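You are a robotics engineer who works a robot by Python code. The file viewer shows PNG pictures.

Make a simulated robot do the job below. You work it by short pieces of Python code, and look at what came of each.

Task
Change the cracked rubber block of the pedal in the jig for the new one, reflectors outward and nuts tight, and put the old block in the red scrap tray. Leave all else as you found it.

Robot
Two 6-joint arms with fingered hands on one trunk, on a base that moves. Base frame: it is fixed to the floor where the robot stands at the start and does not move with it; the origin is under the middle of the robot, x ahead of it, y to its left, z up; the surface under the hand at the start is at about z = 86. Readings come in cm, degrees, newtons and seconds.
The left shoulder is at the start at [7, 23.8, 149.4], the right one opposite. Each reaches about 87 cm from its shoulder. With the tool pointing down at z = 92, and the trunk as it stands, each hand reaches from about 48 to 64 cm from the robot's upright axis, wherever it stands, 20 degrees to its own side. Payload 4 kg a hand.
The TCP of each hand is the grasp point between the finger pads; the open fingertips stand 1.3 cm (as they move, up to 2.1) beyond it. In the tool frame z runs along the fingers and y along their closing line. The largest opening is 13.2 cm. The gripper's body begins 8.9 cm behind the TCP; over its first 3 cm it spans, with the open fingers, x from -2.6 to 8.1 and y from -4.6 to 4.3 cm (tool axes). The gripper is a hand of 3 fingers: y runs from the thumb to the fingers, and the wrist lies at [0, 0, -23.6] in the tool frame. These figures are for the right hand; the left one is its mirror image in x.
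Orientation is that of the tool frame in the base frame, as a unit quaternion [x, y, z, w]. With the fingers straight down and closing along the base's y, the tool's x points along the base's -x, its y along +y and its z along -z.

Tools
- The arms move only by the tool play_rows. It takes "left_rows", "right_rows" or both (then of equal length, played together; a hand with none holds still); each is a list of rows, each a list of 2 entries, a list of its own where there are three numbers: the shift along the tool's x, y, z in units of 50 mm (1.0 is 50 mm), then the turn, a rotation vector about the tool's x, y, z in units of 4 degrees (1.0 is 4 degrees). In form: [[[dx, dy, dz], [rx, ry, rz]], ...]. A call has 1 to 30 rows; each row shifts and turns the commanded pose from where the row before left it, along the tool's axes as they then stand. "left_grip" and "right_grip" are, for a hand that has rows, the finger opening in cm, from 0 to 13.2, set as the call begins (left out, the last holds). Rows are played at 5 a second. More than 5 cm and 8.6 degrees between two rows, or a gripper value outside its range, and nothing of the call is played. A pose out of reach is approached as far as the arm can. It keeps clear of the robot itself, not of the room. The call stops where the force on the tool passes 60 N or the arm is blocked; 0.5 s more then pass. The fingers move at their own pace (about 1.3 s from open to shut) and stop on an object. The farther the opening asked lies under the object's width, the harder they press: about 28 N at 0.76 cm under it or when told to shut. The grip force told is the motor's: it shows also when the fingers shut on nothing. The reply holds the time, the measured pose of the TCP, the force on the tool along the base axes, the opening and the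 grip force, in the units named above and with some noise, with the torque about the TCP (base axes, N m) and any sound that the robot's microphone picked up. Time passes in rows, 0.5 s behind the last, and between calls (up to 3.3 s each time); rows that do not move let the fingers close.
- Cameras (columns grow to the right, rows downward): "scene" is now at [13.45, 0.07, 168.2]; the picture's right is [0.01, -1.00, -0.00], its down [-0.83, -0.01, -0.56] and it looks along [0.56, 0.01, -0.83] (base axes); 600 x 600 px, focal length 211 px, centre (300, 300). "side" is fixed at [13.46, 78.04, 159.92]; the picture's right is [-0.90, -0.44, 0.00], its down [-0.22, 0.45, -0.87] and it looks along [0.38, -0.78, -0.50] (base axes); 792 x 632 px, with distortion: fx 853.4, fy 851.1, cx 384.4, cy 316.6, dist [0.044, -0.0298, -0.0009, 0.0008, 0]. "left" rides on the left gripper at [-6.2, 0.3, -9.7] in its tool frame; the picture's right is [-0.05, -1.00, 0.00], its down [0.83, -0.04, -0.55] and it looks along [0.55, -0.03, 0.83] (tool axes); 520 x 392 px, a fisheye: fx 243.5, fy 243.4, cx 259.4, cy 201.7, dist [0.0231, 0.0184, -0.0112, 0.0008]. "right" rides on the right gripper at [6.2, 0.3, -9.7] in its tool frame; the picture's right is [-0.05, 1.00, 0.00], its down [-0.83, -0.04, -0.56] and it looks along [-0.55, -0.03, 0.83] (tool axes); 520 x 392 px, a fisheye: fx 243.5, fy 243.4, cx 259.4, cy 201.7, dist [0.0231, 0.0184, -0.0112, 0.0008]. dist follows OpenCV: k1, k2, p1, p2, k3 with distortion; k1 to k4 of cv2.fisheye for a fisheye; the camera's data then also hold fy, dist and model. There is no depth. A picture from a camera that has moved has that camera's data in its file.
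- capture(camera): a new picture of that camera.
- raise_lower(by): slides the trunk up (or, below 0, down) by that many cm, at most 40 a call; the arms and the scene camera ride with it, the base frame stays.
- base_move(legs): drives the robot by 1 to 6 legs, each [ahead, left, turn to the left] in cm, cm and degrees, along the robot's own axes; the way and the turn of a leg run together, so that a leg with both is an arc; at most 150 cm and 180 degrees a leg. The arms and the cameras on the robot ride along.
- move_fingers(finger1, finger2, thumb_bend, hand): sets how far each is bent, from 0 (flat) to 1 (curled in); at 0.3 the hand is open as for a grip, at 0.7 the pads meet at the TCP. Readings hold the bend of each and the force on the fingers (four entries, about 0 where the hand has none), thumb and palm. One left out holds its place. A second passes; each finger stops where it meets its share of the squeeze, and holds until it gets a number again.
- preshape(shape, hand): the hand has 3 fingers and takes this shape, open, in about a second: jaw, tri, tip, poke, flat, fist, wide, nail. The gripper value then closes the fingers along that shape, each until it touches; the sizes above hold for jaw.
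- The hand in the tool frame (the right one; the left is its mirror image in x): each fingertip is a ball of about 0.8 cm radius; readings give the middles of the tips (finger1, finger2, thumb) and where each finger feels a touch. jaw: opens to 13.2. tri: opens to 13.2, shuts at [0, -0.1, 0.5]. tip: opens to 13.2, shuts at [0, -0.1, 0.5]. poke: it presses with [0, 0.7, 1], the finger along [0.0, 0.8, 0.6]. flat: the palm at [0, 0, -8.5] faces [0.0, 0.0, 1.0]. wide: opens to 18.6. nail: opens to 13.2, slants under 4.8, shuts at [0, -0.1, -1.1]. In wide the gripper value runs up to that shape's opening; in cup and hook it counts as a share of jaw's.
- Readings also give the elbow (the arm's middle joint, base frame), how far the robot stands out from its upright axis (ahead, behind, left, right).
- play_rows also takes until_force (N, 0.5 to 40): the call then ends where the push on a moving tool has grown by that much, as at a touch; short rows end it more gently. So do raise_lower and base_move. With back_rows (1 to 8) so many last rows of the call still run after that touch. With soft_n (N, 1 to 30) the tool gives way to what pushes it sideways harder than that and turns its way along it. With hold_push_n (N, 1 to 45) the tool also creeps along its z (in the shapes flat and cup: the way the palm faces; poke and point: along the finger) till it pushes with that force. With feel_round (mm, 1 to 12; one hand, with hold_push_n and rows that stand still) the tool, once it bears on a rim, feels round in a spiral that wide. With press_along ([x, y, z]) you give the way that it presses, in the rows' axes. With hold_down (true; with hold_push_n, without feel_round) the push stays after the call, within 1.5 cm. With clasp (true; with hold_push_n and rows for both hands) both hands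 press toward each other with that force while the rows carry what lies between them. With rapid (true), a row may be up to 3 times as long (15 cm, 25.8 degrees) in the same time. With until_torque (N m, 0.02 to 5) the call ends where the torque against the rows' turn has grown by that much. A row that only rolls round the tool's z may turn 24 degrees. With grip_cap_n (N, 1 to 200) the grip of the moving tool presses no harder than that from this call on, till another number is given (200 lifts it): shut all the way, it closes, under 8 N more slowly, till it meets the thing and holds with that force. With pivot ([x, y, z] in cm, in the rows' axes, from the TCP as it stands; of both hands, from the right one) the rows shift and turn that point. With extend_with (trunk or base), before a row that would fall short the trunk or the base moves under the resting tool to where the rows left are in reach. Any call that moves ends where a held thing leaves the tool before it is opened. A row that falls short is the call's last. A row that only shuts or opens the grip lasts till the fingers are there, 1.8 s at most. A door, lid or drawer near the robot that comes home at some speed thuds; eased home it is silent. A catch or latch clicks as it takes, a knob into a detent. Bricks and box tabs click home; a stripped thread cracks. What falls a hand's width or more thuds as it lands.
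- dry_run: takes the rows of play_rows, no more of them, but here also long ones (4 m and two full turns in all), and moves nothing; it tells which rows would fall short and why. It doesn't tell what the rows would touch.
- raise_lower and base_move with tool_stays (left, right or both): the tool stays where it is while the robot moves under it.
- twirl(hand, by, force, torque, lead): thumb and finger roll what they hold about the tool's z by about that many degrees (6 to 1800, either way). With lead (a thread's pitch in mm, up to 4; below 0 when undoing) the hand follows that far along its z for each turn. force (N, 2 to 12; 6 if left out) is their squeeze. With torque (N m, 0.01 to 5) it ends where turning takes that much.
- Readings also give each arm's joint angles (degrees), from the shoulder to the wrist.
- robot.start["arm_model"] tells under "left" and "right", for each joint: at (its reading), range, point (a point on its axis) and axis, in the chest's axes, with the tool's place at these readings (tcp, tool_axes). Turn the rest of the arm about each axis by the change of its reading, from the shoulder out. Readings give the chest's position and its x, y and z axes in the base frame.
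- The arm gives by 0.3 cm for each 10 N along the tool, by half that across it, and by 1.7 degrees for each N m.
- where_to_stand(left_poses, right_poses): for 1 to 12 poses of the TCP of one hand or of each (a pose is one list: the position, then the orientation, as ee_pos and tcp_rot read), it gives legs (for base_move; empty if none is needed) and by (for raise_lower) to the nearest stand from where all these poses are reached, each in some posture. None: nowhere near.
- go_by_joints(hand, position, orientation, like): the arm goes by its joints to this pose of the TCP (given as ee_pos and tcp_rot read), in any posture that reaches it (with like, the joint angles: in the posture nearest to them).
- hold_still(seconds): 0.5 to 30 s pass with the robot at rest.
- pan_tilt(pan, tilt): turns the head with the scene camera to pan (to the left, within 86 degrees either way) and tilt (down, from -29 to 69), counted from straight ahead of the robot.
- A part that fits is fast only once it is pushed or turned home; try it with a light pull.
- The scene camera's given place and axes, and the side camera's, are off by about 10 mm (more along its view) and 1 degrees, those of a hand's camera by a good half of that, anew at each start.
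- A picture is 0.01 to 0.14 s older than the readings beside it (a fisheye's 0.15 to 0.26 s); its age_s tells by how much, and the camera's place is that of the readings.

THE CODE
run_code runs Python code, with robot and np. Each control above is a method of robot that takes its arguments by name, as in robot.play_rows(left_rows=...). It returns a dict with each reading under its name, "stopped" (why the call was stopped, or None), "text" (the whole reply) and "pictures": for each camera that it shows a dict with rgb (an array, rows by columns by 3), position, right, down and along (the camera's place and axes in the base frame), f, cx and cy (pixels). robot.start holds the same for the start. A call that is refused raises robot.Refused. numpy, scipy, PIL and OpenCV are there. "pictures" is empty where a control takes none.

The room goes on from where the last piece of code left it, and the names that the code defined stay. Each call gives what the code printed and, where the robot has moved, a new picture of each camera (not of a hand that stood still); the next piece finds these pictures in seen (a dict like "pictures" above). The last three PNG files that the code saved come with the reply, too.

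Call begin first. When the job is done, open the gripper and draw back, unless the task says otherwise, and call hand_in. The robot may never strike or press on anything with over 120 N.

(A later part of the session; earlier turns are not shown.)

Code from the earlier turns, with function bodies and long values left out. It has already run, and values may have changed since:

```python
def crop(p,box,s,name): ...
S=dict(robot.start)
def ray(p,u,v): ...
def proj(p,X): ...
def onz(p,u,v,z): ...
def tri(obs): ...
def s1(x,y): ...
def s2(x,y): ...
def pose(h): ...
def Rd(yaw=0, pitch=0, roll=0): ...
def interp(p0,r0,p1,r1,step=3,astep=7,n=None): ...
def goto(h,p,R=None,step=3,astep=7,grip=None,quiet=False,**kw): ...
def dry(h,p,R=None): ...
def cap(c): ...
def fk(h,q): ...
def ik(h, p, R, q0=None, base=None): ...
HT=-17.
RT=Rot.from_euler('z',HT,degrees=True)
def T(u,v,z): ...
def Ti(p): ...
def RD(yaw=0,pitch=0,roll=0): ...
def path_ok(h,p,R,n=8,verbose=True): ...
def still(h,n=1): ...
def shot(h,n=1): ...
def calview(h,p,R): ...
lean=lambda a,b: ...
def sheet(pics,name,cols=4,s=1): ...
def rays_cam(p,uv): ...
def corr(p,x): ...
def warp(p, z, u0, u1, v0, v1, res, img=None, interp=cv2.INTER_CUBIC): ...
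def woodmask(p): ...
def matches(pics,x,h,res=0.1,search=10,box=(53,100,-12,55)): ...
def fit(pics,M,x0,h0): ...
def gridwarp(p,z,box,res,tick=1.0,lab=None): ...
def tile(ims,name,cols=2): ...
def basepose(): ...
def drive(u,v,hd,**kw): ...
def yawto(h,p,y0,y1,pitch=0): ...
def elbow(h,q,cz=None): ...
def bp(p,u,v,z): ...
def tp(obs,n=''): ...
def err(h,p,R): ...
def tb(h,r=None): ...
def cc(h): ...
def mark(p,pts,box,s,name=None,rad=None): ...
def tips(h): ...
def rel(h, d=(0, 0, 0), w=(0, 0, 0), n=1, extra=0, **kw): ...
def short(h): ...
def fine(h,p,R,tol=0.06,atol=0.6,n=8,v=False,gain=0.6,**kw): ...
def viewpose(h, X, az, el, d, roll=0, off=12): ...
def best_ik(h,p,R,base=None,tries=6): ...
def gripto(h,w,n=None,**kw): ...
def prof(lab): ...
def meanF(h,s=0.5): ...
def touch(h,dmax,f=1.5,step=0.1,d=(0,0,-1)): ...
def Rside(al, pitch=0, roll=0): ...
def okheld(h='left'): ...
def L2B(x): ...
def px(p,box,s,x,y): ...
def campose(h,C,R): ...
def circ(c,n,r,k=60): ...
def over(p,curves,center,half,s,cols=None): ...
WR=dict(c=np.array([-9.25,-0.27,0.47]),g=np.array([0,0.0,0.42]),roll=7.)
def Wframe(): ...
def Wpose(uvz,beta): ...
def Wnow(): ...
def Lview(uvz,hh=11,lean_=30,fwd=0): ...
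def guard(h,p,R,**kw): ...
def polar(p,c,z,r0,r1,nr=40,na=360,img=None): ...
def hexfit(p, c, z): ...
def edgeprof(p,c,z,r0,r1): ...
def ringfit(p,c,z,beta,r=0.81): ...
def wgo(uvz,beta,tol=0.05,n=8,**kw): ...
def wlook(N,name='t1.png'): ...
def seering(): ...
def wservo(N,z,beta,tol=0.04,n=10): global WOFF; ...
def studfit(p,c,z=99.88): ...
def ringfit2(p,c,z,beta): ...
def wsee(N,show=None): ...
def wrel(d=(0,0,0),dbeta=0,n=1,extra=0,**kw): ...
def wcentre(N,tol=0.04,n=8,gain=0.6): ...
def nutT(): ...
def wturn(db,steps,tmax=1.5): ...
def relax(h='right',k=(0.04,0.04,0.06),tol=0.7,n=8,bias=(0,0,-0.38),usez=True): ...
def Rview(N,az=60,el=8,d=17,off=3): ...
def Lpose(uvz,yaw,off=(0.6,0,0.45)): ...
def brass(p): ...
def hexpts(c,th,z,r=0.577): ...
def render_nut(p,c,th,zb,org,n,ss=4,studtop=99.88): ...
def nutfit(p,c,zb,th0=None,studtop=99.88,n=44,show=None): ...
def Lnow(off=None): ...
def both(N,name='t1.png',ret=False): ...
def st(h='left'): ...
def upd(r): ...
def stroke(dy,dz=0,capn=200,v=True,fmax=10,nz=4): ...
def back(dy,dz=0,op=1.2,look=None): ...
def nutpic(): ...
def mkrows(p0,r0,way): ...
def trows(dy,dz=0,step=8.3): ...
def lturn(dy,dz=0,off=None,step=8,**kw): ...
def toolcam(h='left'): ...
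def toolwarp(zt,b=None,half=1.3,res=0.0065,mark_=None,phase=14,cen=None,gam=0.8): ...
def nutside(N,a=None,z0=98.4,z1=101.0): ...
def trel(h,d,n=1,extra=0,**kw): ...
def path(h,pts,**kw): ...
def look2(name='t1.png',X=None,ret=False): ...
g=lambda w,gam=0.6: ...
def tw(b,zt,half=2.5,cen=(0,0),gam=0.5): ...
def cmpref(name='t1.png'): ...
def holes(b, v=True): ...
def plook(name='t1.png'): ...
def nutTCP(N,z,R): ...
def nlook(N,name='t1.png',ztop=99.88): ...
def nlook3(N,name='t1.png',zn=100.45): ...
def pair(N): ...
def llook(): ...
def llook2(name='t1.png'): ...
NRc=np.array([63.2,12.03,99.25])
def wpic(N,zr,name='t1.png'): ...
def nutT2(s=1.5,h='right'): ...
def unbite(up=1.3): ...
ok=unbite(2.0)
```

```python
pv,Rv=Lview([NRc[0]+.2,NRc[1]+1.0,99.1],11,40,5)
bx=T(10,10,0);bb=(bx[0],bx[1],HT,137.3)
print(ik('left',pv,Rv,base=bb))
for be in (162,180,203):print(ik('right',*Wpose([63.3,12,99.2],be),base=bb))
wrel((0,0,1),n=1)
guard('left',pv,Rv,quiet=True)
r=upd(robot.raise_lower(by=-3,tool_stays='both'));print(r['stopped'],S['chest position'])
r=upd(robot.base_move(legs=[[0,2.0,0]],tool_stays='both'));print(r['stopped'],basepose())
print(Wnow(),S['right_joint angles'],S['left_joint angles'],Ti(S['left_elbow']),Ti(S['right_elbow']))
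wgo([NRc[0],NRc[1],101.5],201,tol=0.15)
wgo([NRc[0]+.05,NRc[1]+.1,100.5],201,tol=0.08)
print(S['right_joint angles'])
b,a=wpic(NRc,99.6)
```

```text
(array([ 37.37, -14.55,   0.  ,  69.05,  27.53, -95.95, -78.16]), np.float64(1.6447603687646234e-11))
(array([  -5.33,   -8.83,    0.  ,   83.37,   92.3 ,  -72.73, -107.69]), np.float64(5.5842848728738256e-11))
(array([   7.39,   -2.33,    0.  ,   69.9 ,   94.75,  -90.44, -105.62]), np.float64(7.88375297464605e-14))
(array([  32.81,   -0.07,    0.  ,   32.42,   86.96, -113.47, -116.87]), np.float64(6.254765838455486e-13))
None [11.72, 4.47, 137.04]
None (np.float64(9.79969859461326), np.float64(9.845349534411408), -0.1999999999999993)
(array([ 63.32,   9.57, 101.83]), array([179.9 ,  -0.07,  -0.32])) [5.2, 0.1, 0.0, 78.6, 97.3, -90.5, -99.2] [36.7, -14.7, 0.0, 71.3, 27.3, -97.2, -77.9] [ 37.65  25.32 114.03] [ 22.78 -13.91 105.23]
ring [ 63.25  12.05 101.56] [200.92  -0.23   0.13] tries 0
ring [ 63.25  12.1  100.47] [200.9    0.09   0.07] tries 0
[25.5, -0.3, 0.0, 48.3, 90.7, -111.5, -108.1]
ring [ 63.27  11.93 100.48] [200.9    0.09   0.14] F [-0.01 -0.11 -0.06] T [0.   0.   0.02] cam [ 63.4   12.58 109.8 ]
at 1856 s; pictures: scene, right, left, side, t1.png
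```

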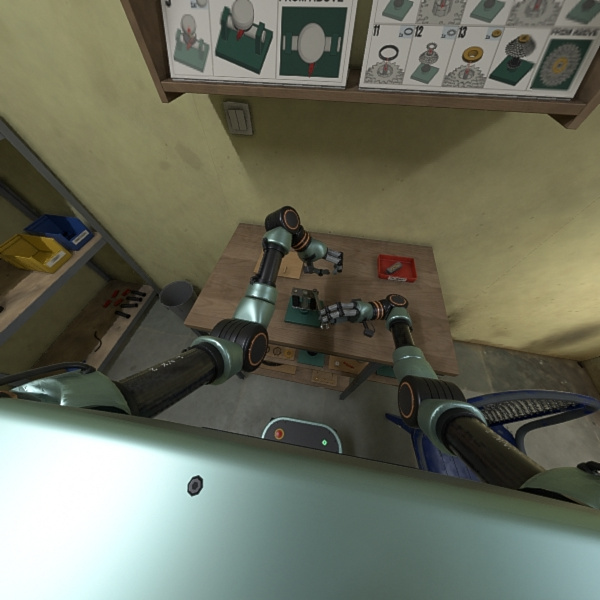

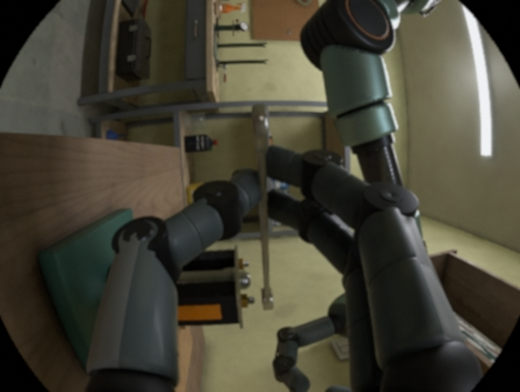

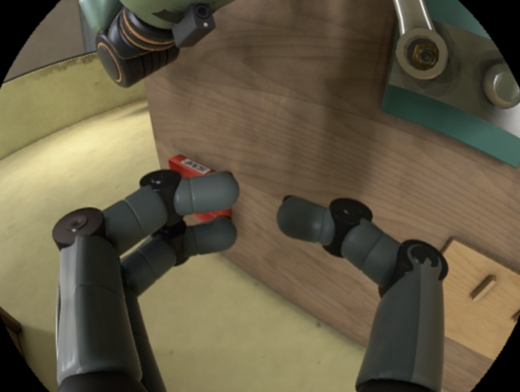

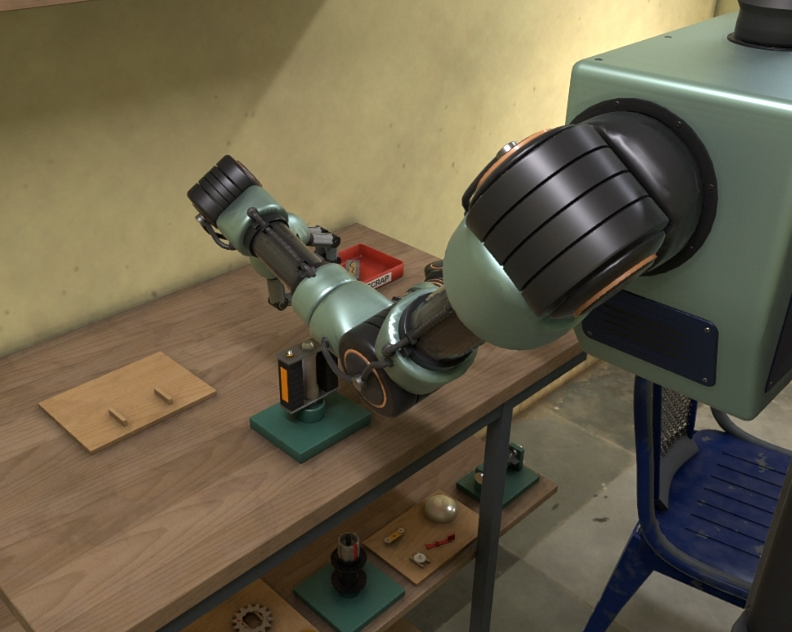

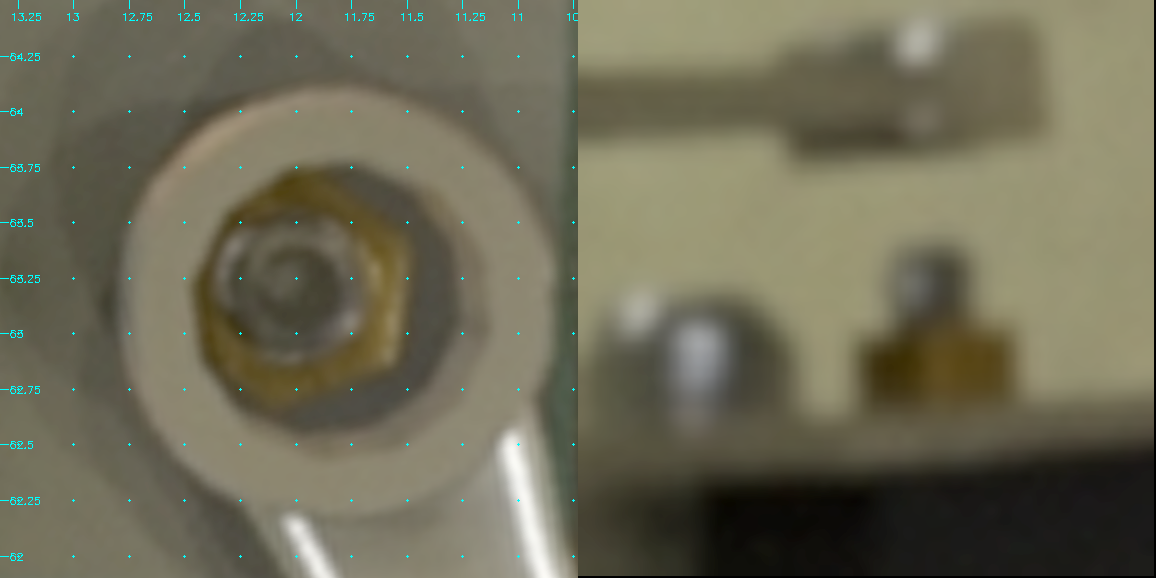

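```python
def ringpos(b=None):
    if b is None:upd(robot.hold_still(seconds=.5));b=cc('left')
    c,e=Wnow();z=max(c[2]+0.7,99.8)
    f=ringfit2(b,np.array([c[0]-.08,c[1]+.03]),z,e[0])
    cam=Ti(b['position']);k=0.82/f[1]
    cen=cam[:2]+(f[0]-cam[:2])*k;zt=cam[2]-(cam[2]-z)*k
    return cen,zt,f[2]
def ringcentre(N,tol=0.04,n=6):
    for i in range(n):
        cen,zt,res=ringpos();d=np.array(N[:2])-cen;print('  ring',cen,round(zt,2),res,'d',d)
        if res>0.02:return False
        if np.hypot(*d)<tol:return True
        wrel((*(np.clip(d,-.3,.3)*0.8),0))
    return np.hypot(*d)<0.08
NRc=np.array([63.2,12.03,99.25])
print(ringpos(b))
ok=ringcentre(NRc,0.07)
if ok:
    wrel((0,0,99.78-Wnow()[0][2]),dbeta=1,n=4,until_force=2)
    ok=ringcentre(NRc);print(ok)
b,a=wpic(NRc,99.6)
```

```text
(array([63.17, 11.94]), np.float64(101.25844085220037), 0.006)
  ring [63.17 11.95] 101.28 0.004 d [0.03 0.08]
  ring [63.17 11.95] 101.26 0.006 d [0.03 0.08]
  ring [63.18 12.1 ] 101.22 0.004 d [ 0.02 -0.07]
  ring [63.21 12.04] 101.2 0.006 d [-0.01 -0.01]
  ring [63.22 12.  ] 100.49 0.005 d [-0.02  0.03]
True
ring [63.24 12.09 99.77] [201.96   0.08   0.01] F [ 0.19 -0.03 -0.21] T [-0.04 -0.02  0.02] cam [ 63.4   12.58 109.8 ]
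at 1862 s; pictures: scene, right, side, t1.png
```

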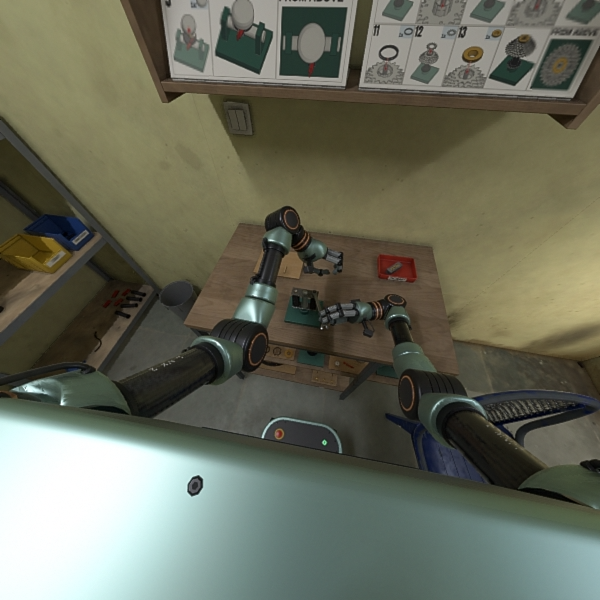

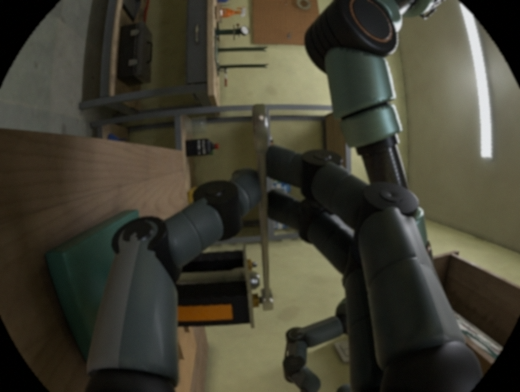

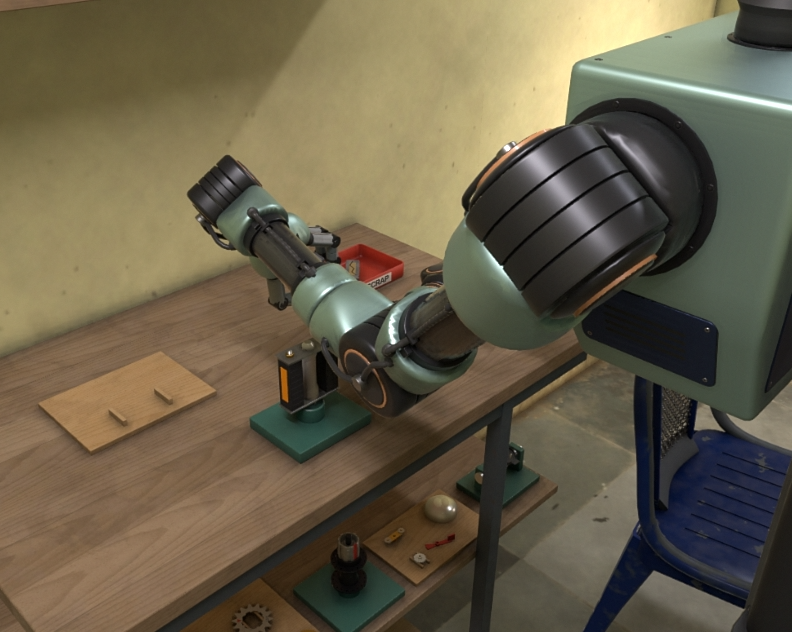

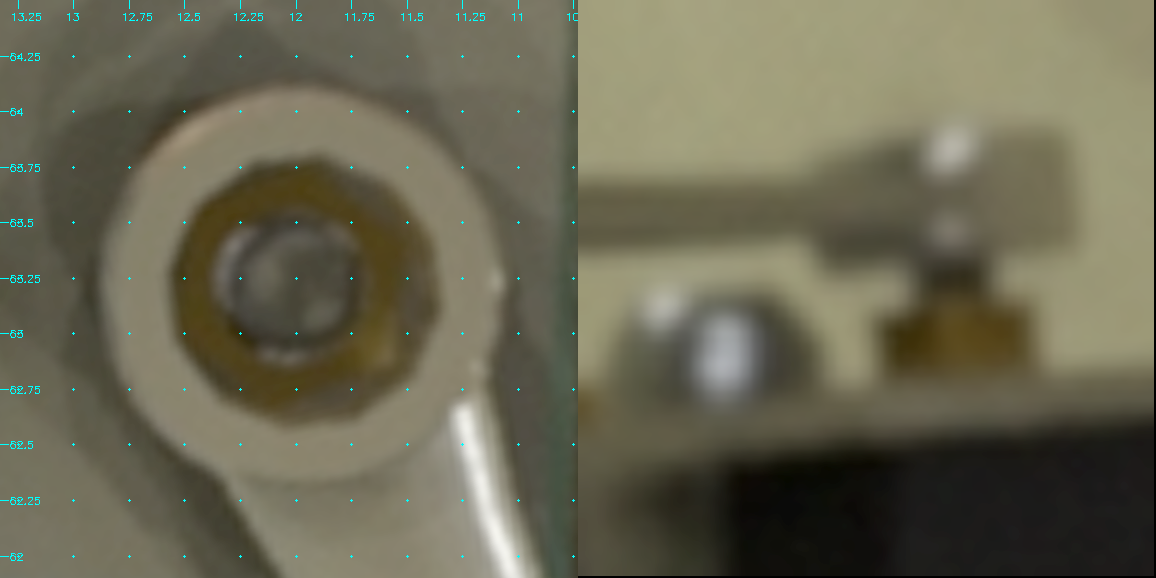

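```python
def seat(N):
    wrel((0,0,99.35-Wnow()[0][2]),n=3,until_force=2)
    ringcentre(N,0.05,3)
    wrel((0,0,99.02-Wnow()[0][2]),n=3,until_force=2)
    for k in range(4):
        cen,zt,res=ringpos();F=Ti(S['right_mean force']);print('  seat',cen,round(zt,2),Wnow()[0],F)
        if zt<99.95:return True
        d=np.array(N[:2])-cen
        wrel((*np.clip(d,-.08,.08),0),dbeta=-2.5,n=2);wrel(dbeta=2.5,n=2)
    return False
def tighten(bend,tmax,step=3):
    out=[]
    while Wnow()[1][0]>bend+0.7:
        db=-min(step,Wnow()[1][0]-bend)
        r=wrel(dbeta=db,n=2);txt=r['text']
        t,F,Tq=nutT();c,e=Wnow();out.append((e[0],t))
        snd=[l for l in txt.split('\n')+S['text'].split('\n') if any(k in l for k in('sound','hear','crack','click'))]
        print('  beta',e[0].round(1),'T',t,'F',F,'Tq',Tq,'z',c[2].round(2),snd)
        if r['stopped'] or 'out of reach' in txt or t>tmax or snd:break
        rad=np.array([np.cos(np.radians(e[0])),np.sin(np.radians(e[0]))]);fr=F[:2]@rad
        if abs(fr)>1.5:wrel((*(rad*np.clip(fr*0.03,-.1,.1)),0))
    return out
ok=seat(NRc);print(ok)
if ok:CUR=tighten(166,0.6)
b,a=wpic(NRc,99.6)
```

```text
ring [63.16 12.04] 100.26 0.002 d [ 0.04 -0.01]
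  seat [63.2 12. ] 100.27 [63.22 11.98 99.04] [-1.86 -0.68  0.64]
  seat [63.19 12.12] 100.02 [63.26 12.21 99.18] [-0.45  0.07  0.88]
  seat [63.23 12.02] 100.29 [63.34 11.88 99.1 ] [0.26 0.07 0.28]
  seat [63.2  11.99] 100.27 [63.21 11.97 99.05] [-1.26 -0.7   0.4 ]
False
ring [63.29 12.09 99.13] [202.04   0.18  -0.31] F [-0.27 -0.3   0.02] T [-0.03 -0.01 -0.01] cam [ 63.39  12.56 109.8 ]
at 1873 s; pictures: scene, right, side, t1.png
```

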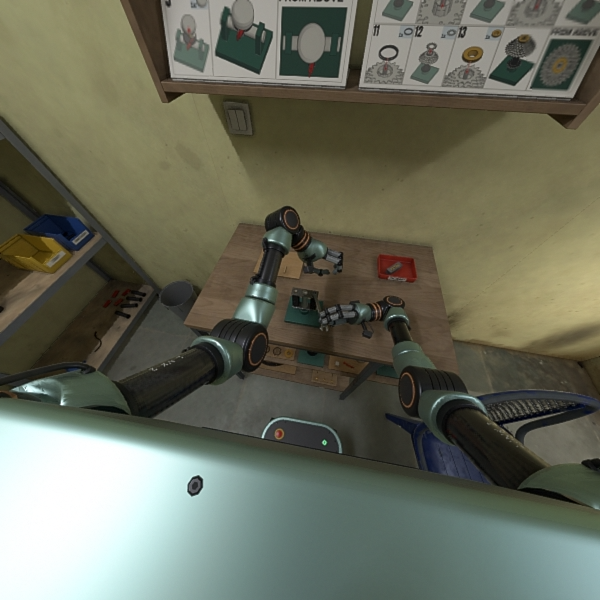

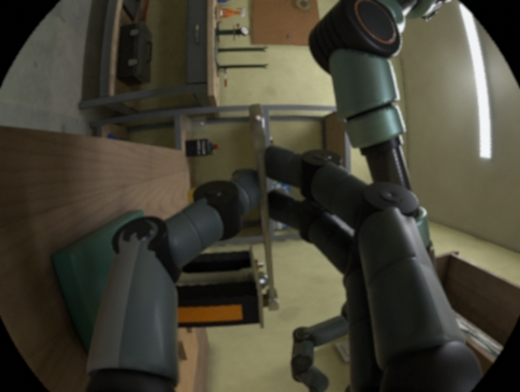

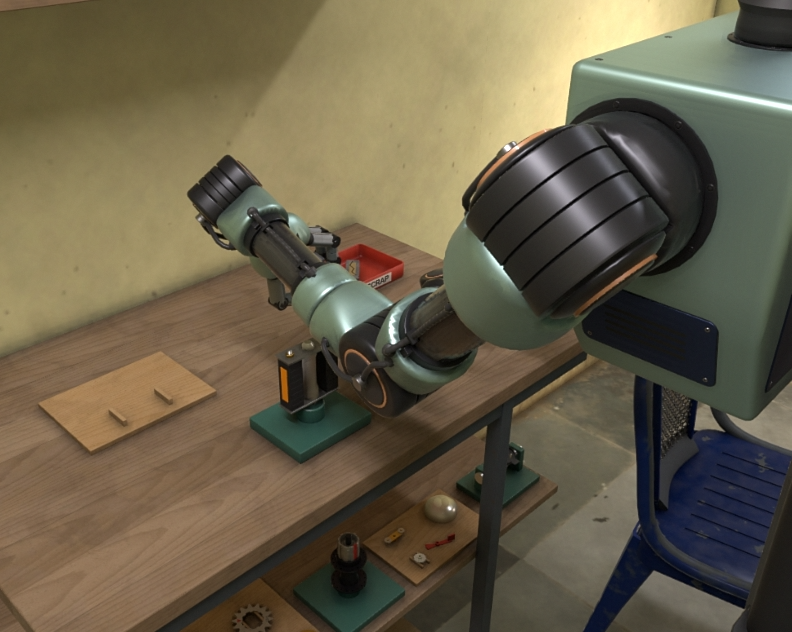

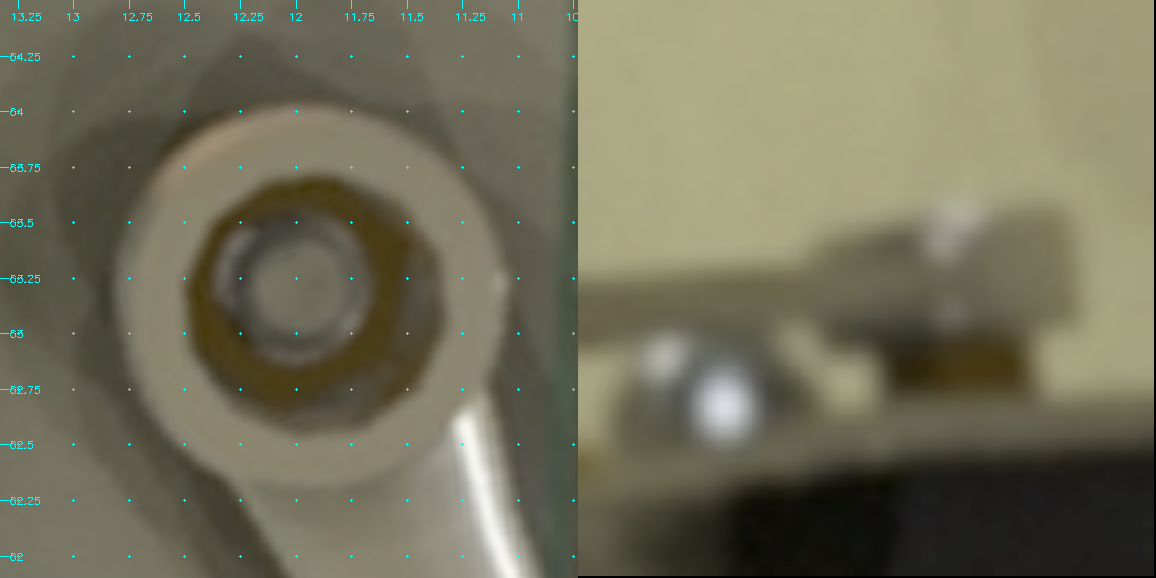

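```python
def wpitch(deg,dz=0):
    be=np.radians(Wnow()[1][0]);return rel('right',[0,0,dz],w=np.array([-np.sin(be),np.cos(be),0])*(-deg),n=2)
wpitch(2.5,0.25)
for db,d in ((2.5,(0,0.04)),(-2.5,(0,0)),(-3,(0,0)),(3,(0,0))):
    wrel((*d,0),dbeta=db,n=2);cen,zt,res=ringpos();print(cen,round(zt,2),Wnow(),Ti(S['right_mean force']))
    if zt<99.9:break
b,a=wpic(NRc,99.6)
```

```text
[63.24 12.  ] 100.27 (array([63.26, 11.98, 99.02]), array([204.7 ,  -2.19,  -0.01])) [-0.78 -1.16  1.2 ]
[63.26 11.99] 100.05 (array([63.31, 12.11, 98.94]), array([202.38,  -2.39,  -0.43])) [-1.14 -0.66  0.64]
[63.14 12.06] 100.27 (array([63.17, 12.07, 99.02]), array([199.52,  -2.34,  -0.28])) [-0.62 -0.5   0.42]
[63.28 12.12] 100.24 (array([63.39, 12.06, 98.95]), array([201.97,  -2.68,   0.04])) [0.18 0.15 0.47]
ring [63.39 12.06 98.95] [201.96  -2.69   0.12] F [-0.31 -0.32  1.11] T [ 0.05 -0.08 -0.03] cam [ 63.39  12.57 109.81]
at 1879 s; pictures: scene, side, t1.png
```

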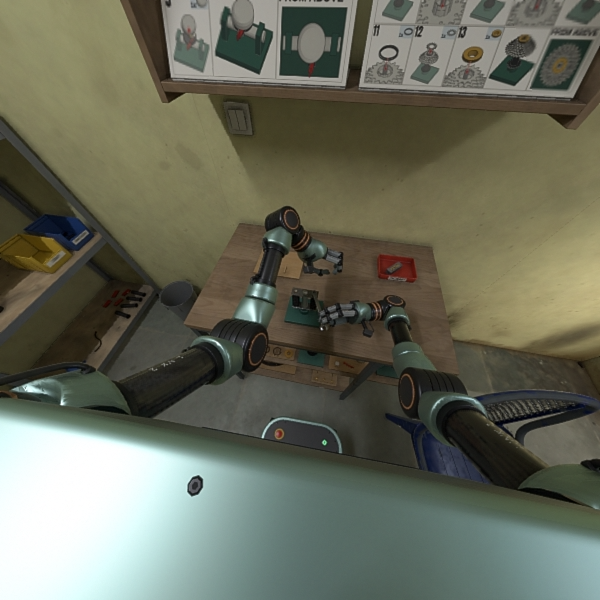

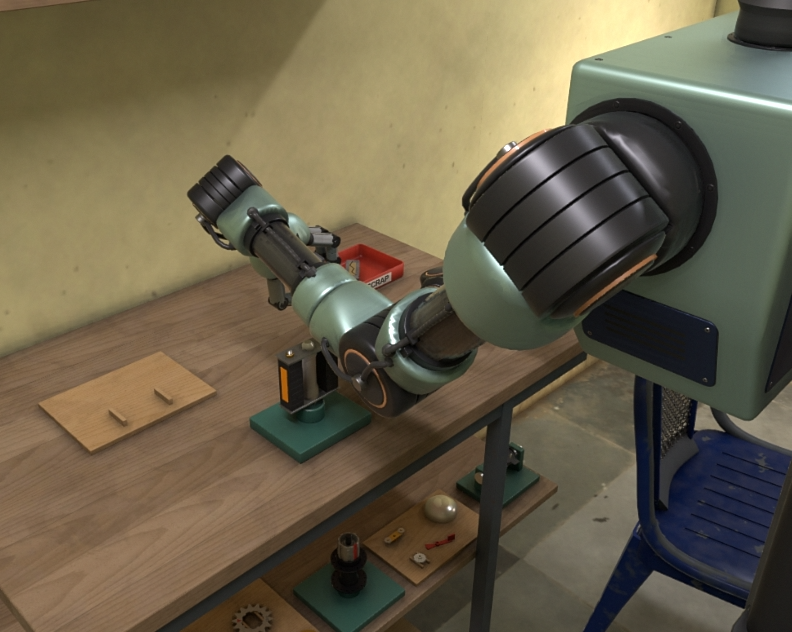

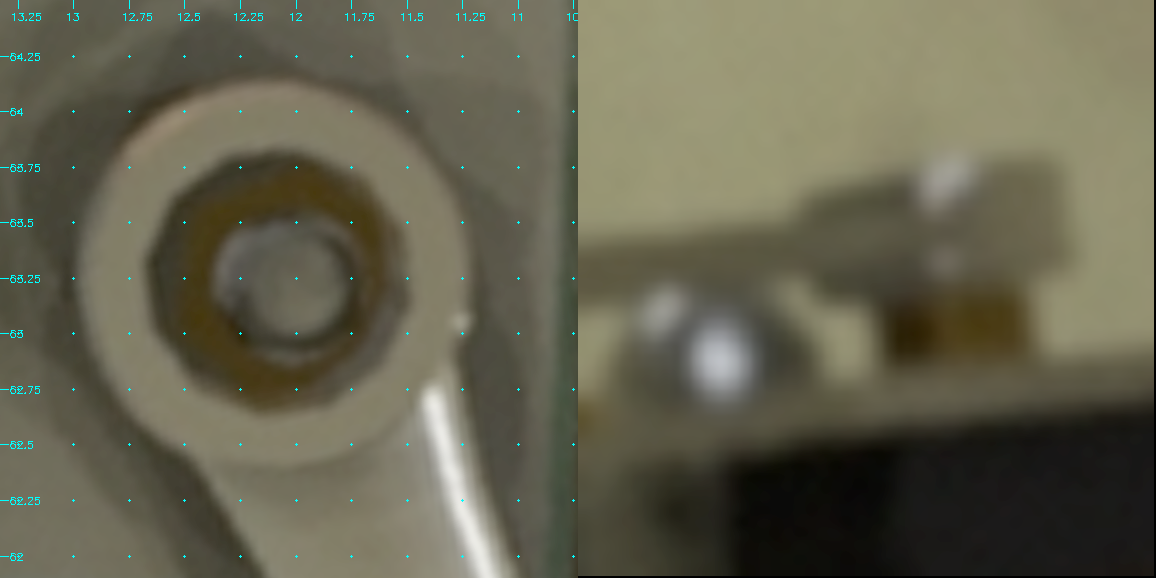

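```python
def spiral(rmax=0.12,pitch=0.045,step=0.025,f=2.2):
    pts=[np.zeros(2)];th=0
    while True:
        r=pitch*th/(2*np.pi)
        if r>rmax:break
        th+=min(1.0,step/max(r,0.02));r=pitch*th/(2*np.pi);pts.append(r*np.array([np.cos(th),np.sin(th)]))
    p0,r0=pose('right');rows=mkrows(p0,r0,[(p0+RT.apply([*q,0]),r0) for q in pts[1:]])
    for i in range(0,len(rows),12):
        r=upd(robot.play_rows(right_rows=rows[i:i+12],until_force=f))
        cen,zt,res=ringpos();F=Ti(S['right_mean force']);print('  sp',i,cen,round(zt,2),F,r['stopped'] is not None)
        if r['stopped'] or F[2]<-0.1 and zt<100.05:break
wrel((-0.07,-0.09,0),dbeta=0.8,n=3)
print(ringpos(),Wnow())
spiral()
b,a=wpic(NRc,99.6)
```

```text
(array([63.12, 12.04]), np.float64(100.01489598505685), 0.005) (array([63.26, 12.05, 98.87]), array([202.93,  -2.46,   0.05]))
  sp 0 [63.11 12.05] 100.01 [ 0.14 -0.35  0.13] False
  sp 12 [63.19 11.99] 100.24 [-1.9  -0.9   0.06] True
ring [63.32 11.97 98.76] [202.93  -2.46   0.05] F [-2.05 -0.93  0.38] T [ 0.02 -0.06  0.04] cam [ 63.37  12.56 109.82]
at 1888 s; pictures: scene, side, t1.png
```

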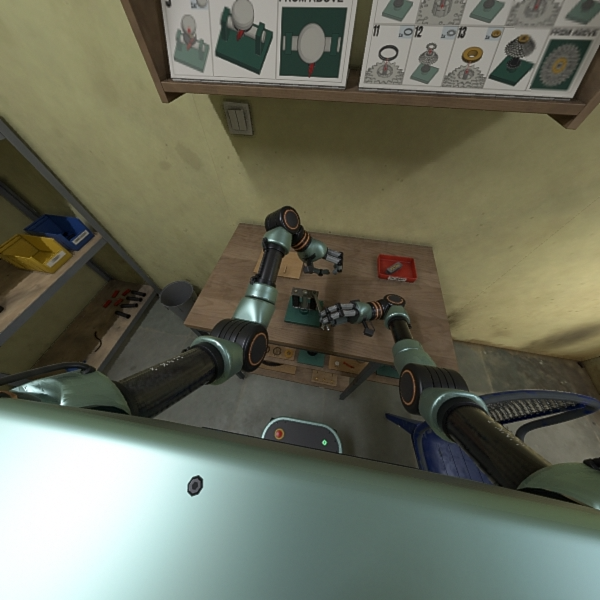

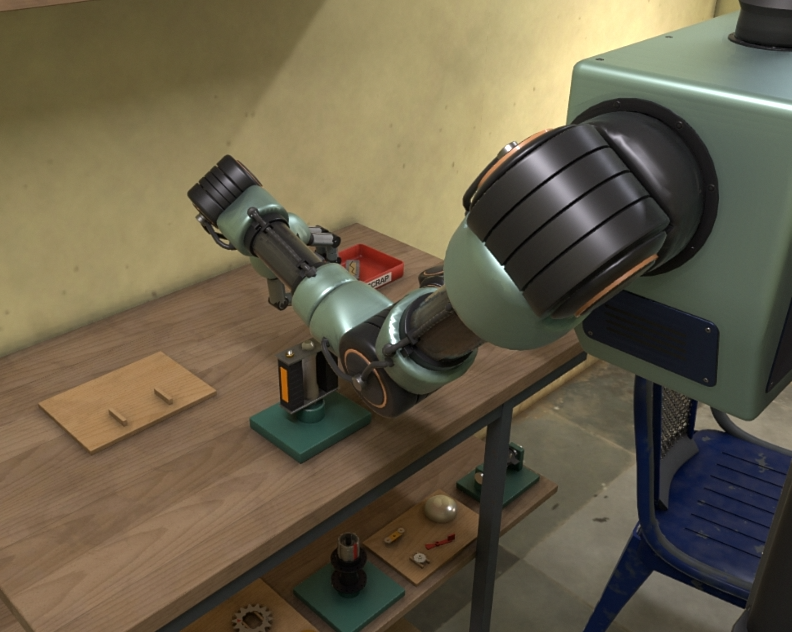

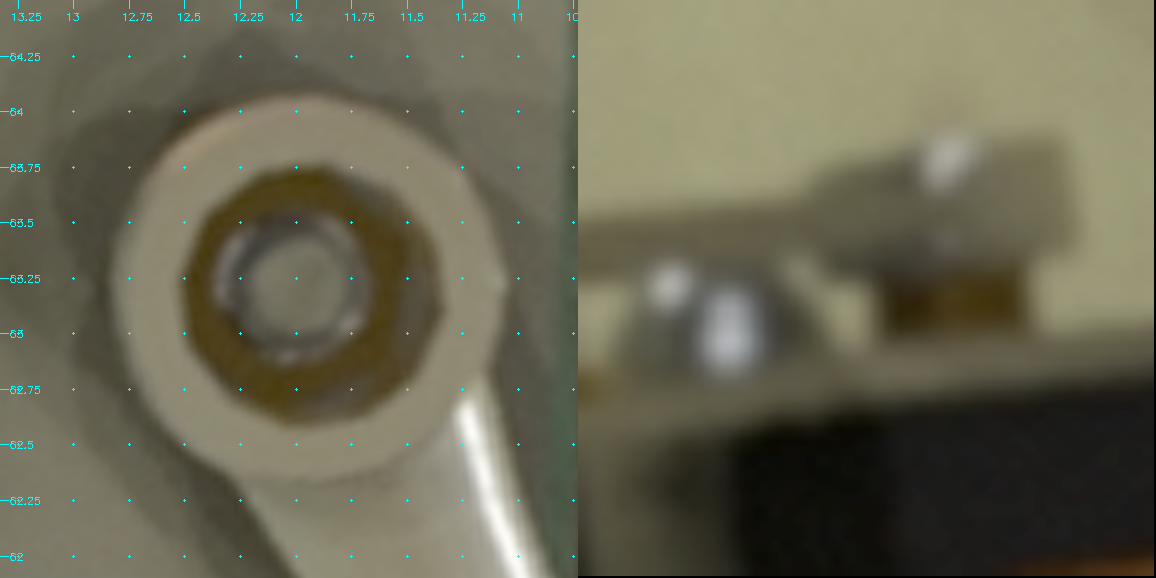

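```python
def ringgap(a=None):
    # visible brass height under the ring in the right camera (cm)
    a=a or cc('right');c=Wnow()[0];w=nutside([c[0]-.05,c[1]],a,98.6,100.4).astype(float)[:,150:250]
    m=((w[...,0]-w[...,2])/(w.sum(2)+30)*3>0.55).mean(1)>0.5
    return round(m.sum()*0.0065,2)
print(ringgap(a))
wrel((-0.05,-0.02,0.1),n=2)
for db in (-3,3,1.5,-1.5,-3,3,0,0):
    if db:wrel(dbeta=db,n=3)
    cen,zt,res=ringpos();F=Ti(S['right_mean force']);gp=ringgap();print(cen,round(zt,2),gp,Wnow()[1][0].round(1),F)
    if gp<0.25 and F[2]<0.1:break
    d=np.array([63.165,11.99])-cen
    if np.hypot(*d)>0.025:wrel((*np.clip(d,-.08,.08),0),n=2)
b,a=wpic(NRc,99.6)
```

```text
0.18
[63.18 11.98] 100.22 0.22 199.7 [-0.15 -0.02  0.86]
[63.23 11.97] 100.02 0.0 202.5 [-0.34  0.38 -0.03]
ring [63.3  11.85 99.09] [202.43  -2.33  -0.02] F [-1.2   0.39  0.21] T [ 0.03 -0.03  0.04] cam [ 63.38  12.57 109.81]
at 1892 s; pictures: scene, side, t1.png
```

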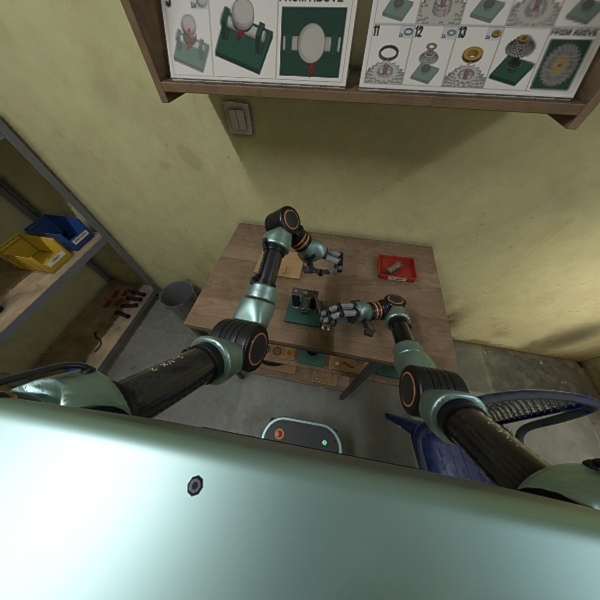

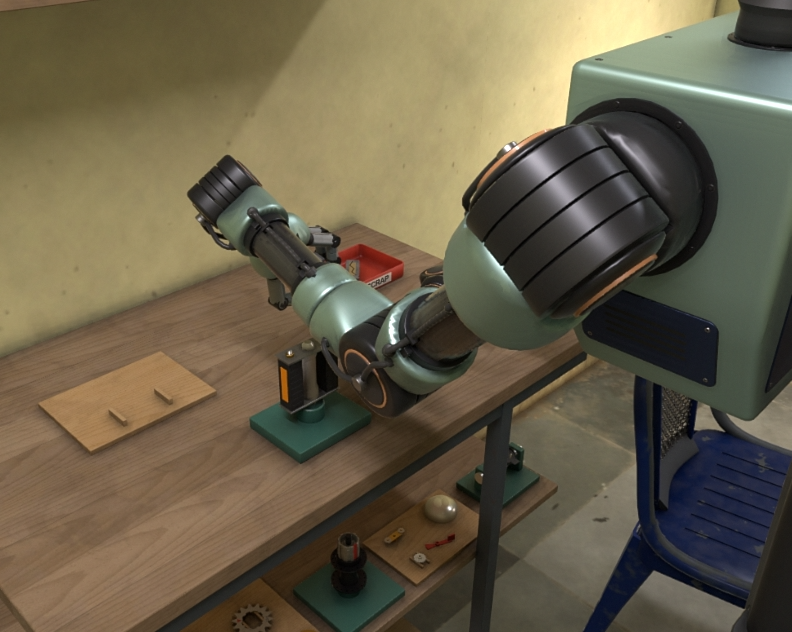

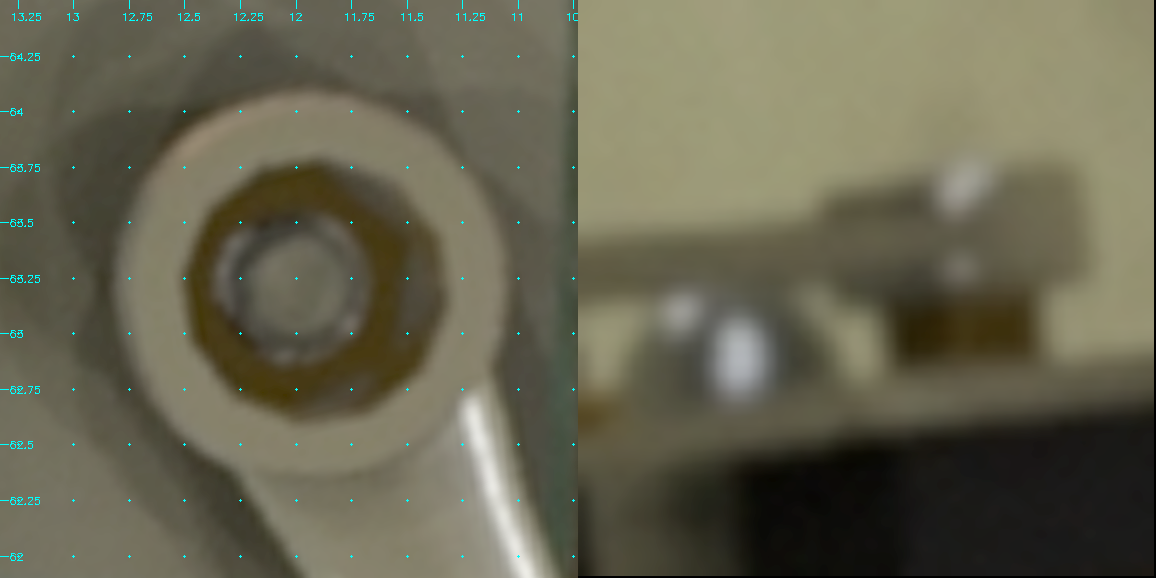

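```python
ims=[]
def rpic():
    a=cc('right');b=cc('left')
    return np.vstack([g(gridwarp(b,99.6,(NRc[0]-1,NRc[0]+1,NRc[1]-1,NRc[1]+1),0.00667,0.5),.6)[:300,:300],g(np.ascontiguousarray(np.rot90(over(a,[],T(NRc[0],NRc[1],99.6),15,10))),.8)])
wrel((0,0,-0.1),n=1)
for k in range(5):
    wrel((-0.01,0.03,0),n=2)
    cen,zt,res=ringpos();F=Ti(S['right_mean force']);print(cen,round(zt,2),F);ims.append(rpic())
    if zt<99.9:break
tile(ims,'t1.png',5)
```

```text
[63.22 11.99] 100.24 [-1.57 -0.27  0.3 ]
[63.18 11.98] 99.98 [-0.4   0.19  0.33]
[63.18 11.98] 99.98 [-0.17  0.47  0.72]
[63.18 11.98] 99.98 [-0.38 -0.01  0.57]
[63.17 11.98] 100.23 [-1.02 -0.47  0.14]
at 1897 s; pictures: scene, side, t1.png
```

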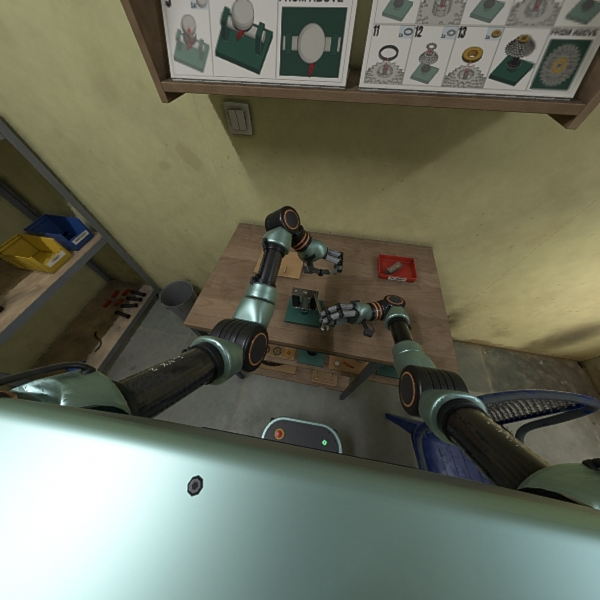

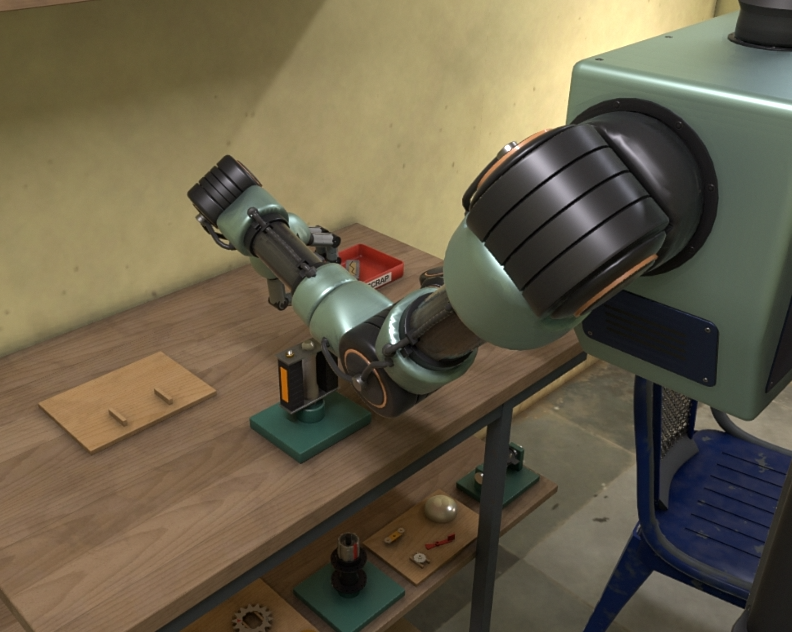

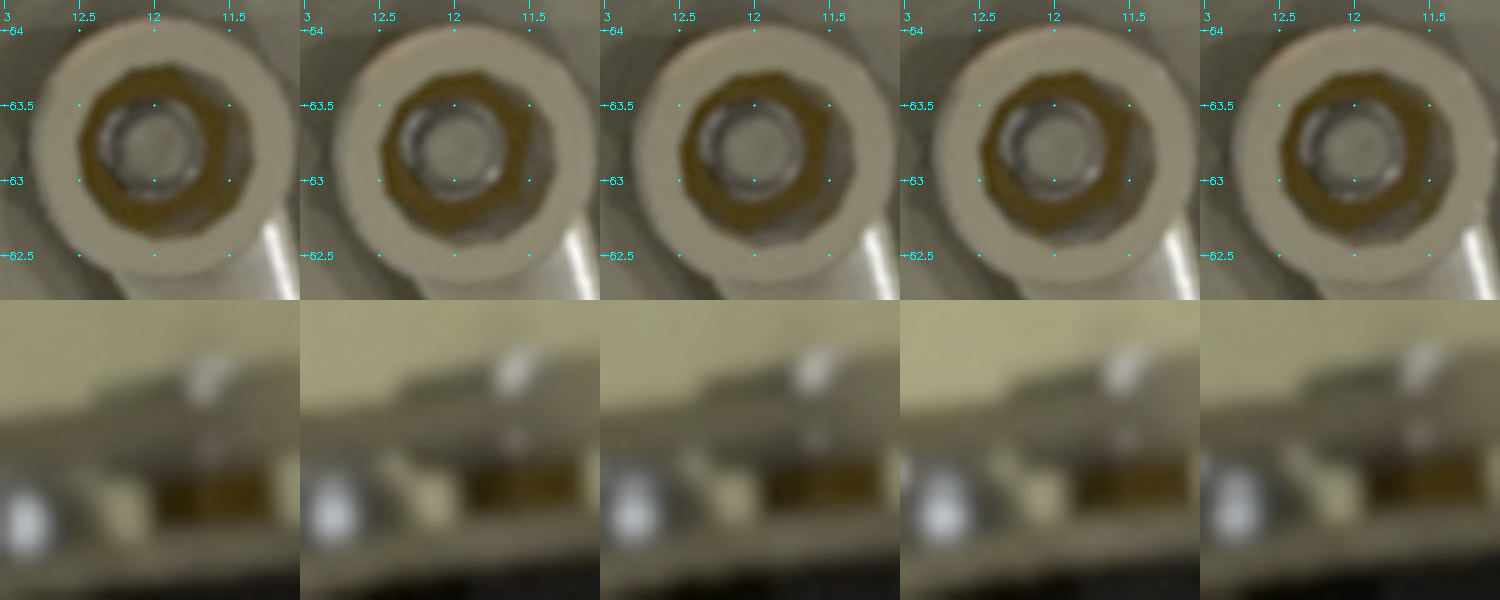

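```python
ims=[]
for k in range(5):
    wrel((0.0,0.035,0),n=2)
    cen,zt,res=ringpos();F=Ti(S['right_mean force']);print(cen,round(zt,2),F,Wnow()[0]);ims.append(rpic())
    if zt<99.9 or np.linalg.norm(F[:2])>2.5:break
tile(ims,'t1.png',5)
```

```text
[63.2  11.99] 100.0 [-1.84 -0.64  0.3 ] [63.21 12.04 98.92]
[63.2  11.99] 100.0 [-1.5  -0.51  0.22] [63.21 12.07 98.89]
[63.19 11.98] 99.94 [ 0.04 -0.66  0.37] [63.25 12.14 98.87]
[63.18 11.99] 100.22 [-0.68 -0.82  0.53] [63.25 12.13 98.87]
[63.18 11.98] 100.0 [ 0.19 -0.2   0.01] [63.23 12.14 98.92]
at 1902 s; pictures: scene, side, t1.png
```

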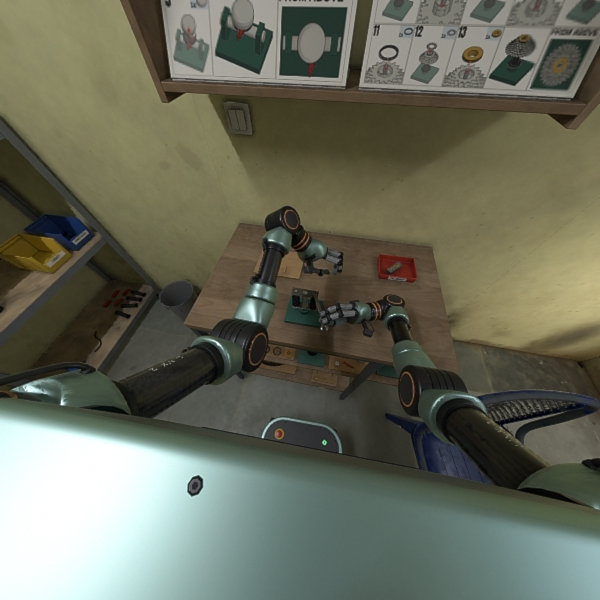

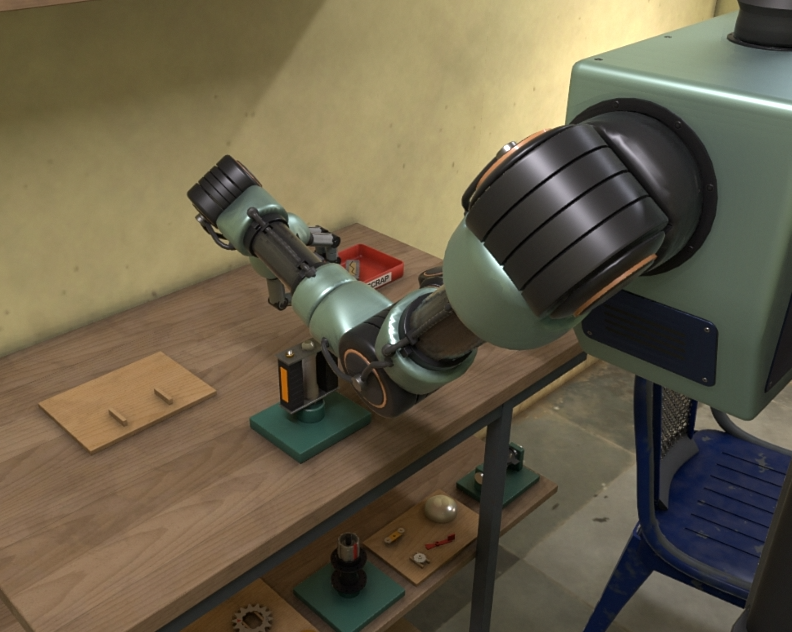

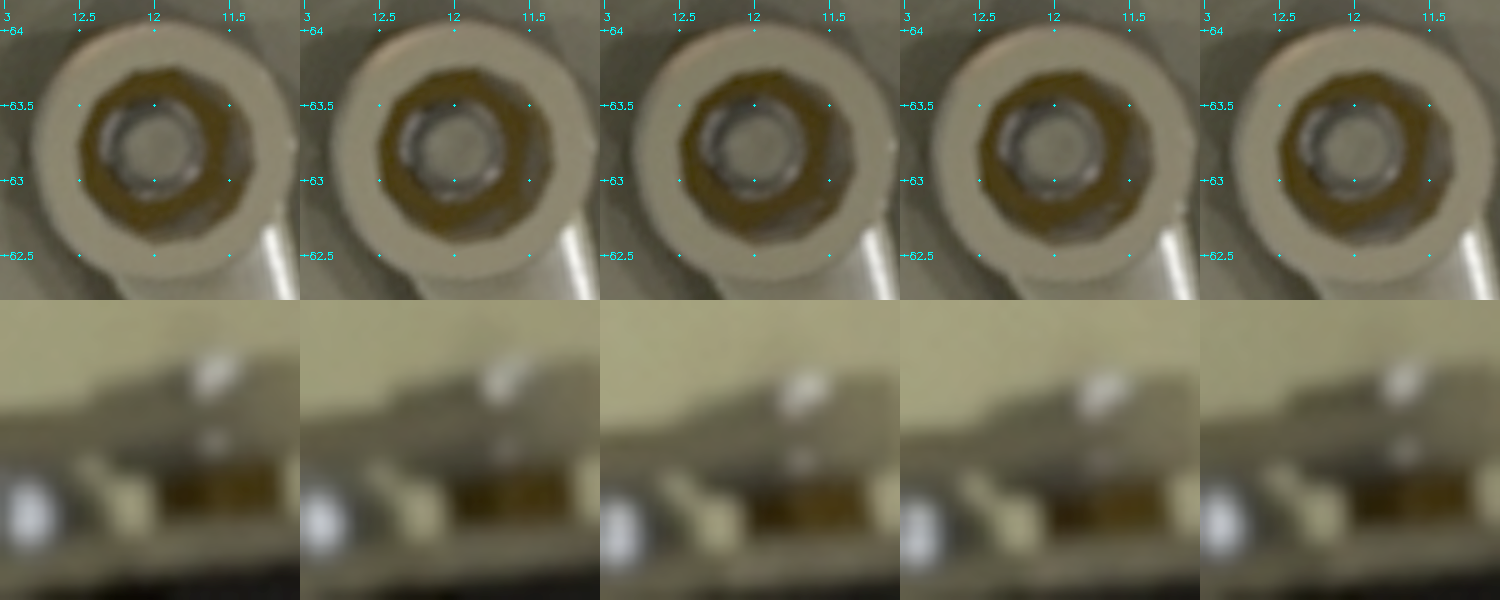

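```python
wrel((-0.05,-0.12,0.2),n=2)
wpitch(-2.4,0.0)
wrel((0,0,100.0-Wnow()[0][2]),n=3)
print(Wnow(),ringpos())
wrel(dbeta=173.5-Wnow()[1][0],n=8)
NRc=np.array([63.21,12.03,99.25])
print(Wnow(),S['right_joint angles'])
ok=ringcentre(NRc,0.05)
wrel((0,0,99.62-Wnow()[0][2]),n=3,until_force=2)
ok=ringcentre(NRc,0.035)
b,a=wpic(NRc,99.6)
```

```text
(array([ 63.12,  12.05, 100.03]), array([202.95,  -0.01,  -0.22])) (array([63.09, 12.01]), np.float64(100.85359851998992), 0.005)
(array([ 63.18,  12.14, 100.28]), array([173.21,  -0.01,  -0.09])) [0.6, -5.2, 0.0, 80.5, 93.0, -83.3, -103.0]
  ring [63.04 12.08] 101.19 0.005 d [ 0.17 -0.05]
  ring [63.14 12.  ] 101.16 0.004 d [0.07 0.03]
  ring [63.14 12.  ] 101.18 0.004 d [0.07 0.03]
  ring [63.19 12.01] 101.1 0.006 d [0.02 0.02]
  ring [63.19 12.06] 100.31 0.005 d [ 0.02 -0.03]
  ring [63.18 12.05] 100.6 0.006 d [ 0.03 -0.02]
ring [63.37 12.11 99.6 ] [173.21  -0.01  -0.09] F [-0.52  0.02 -0.34] T [0.01 0.09 0.04] cam [ 63.39  12.59 109.8 ]
at 1914 s; pictures: scene, right, side, t1.png
```

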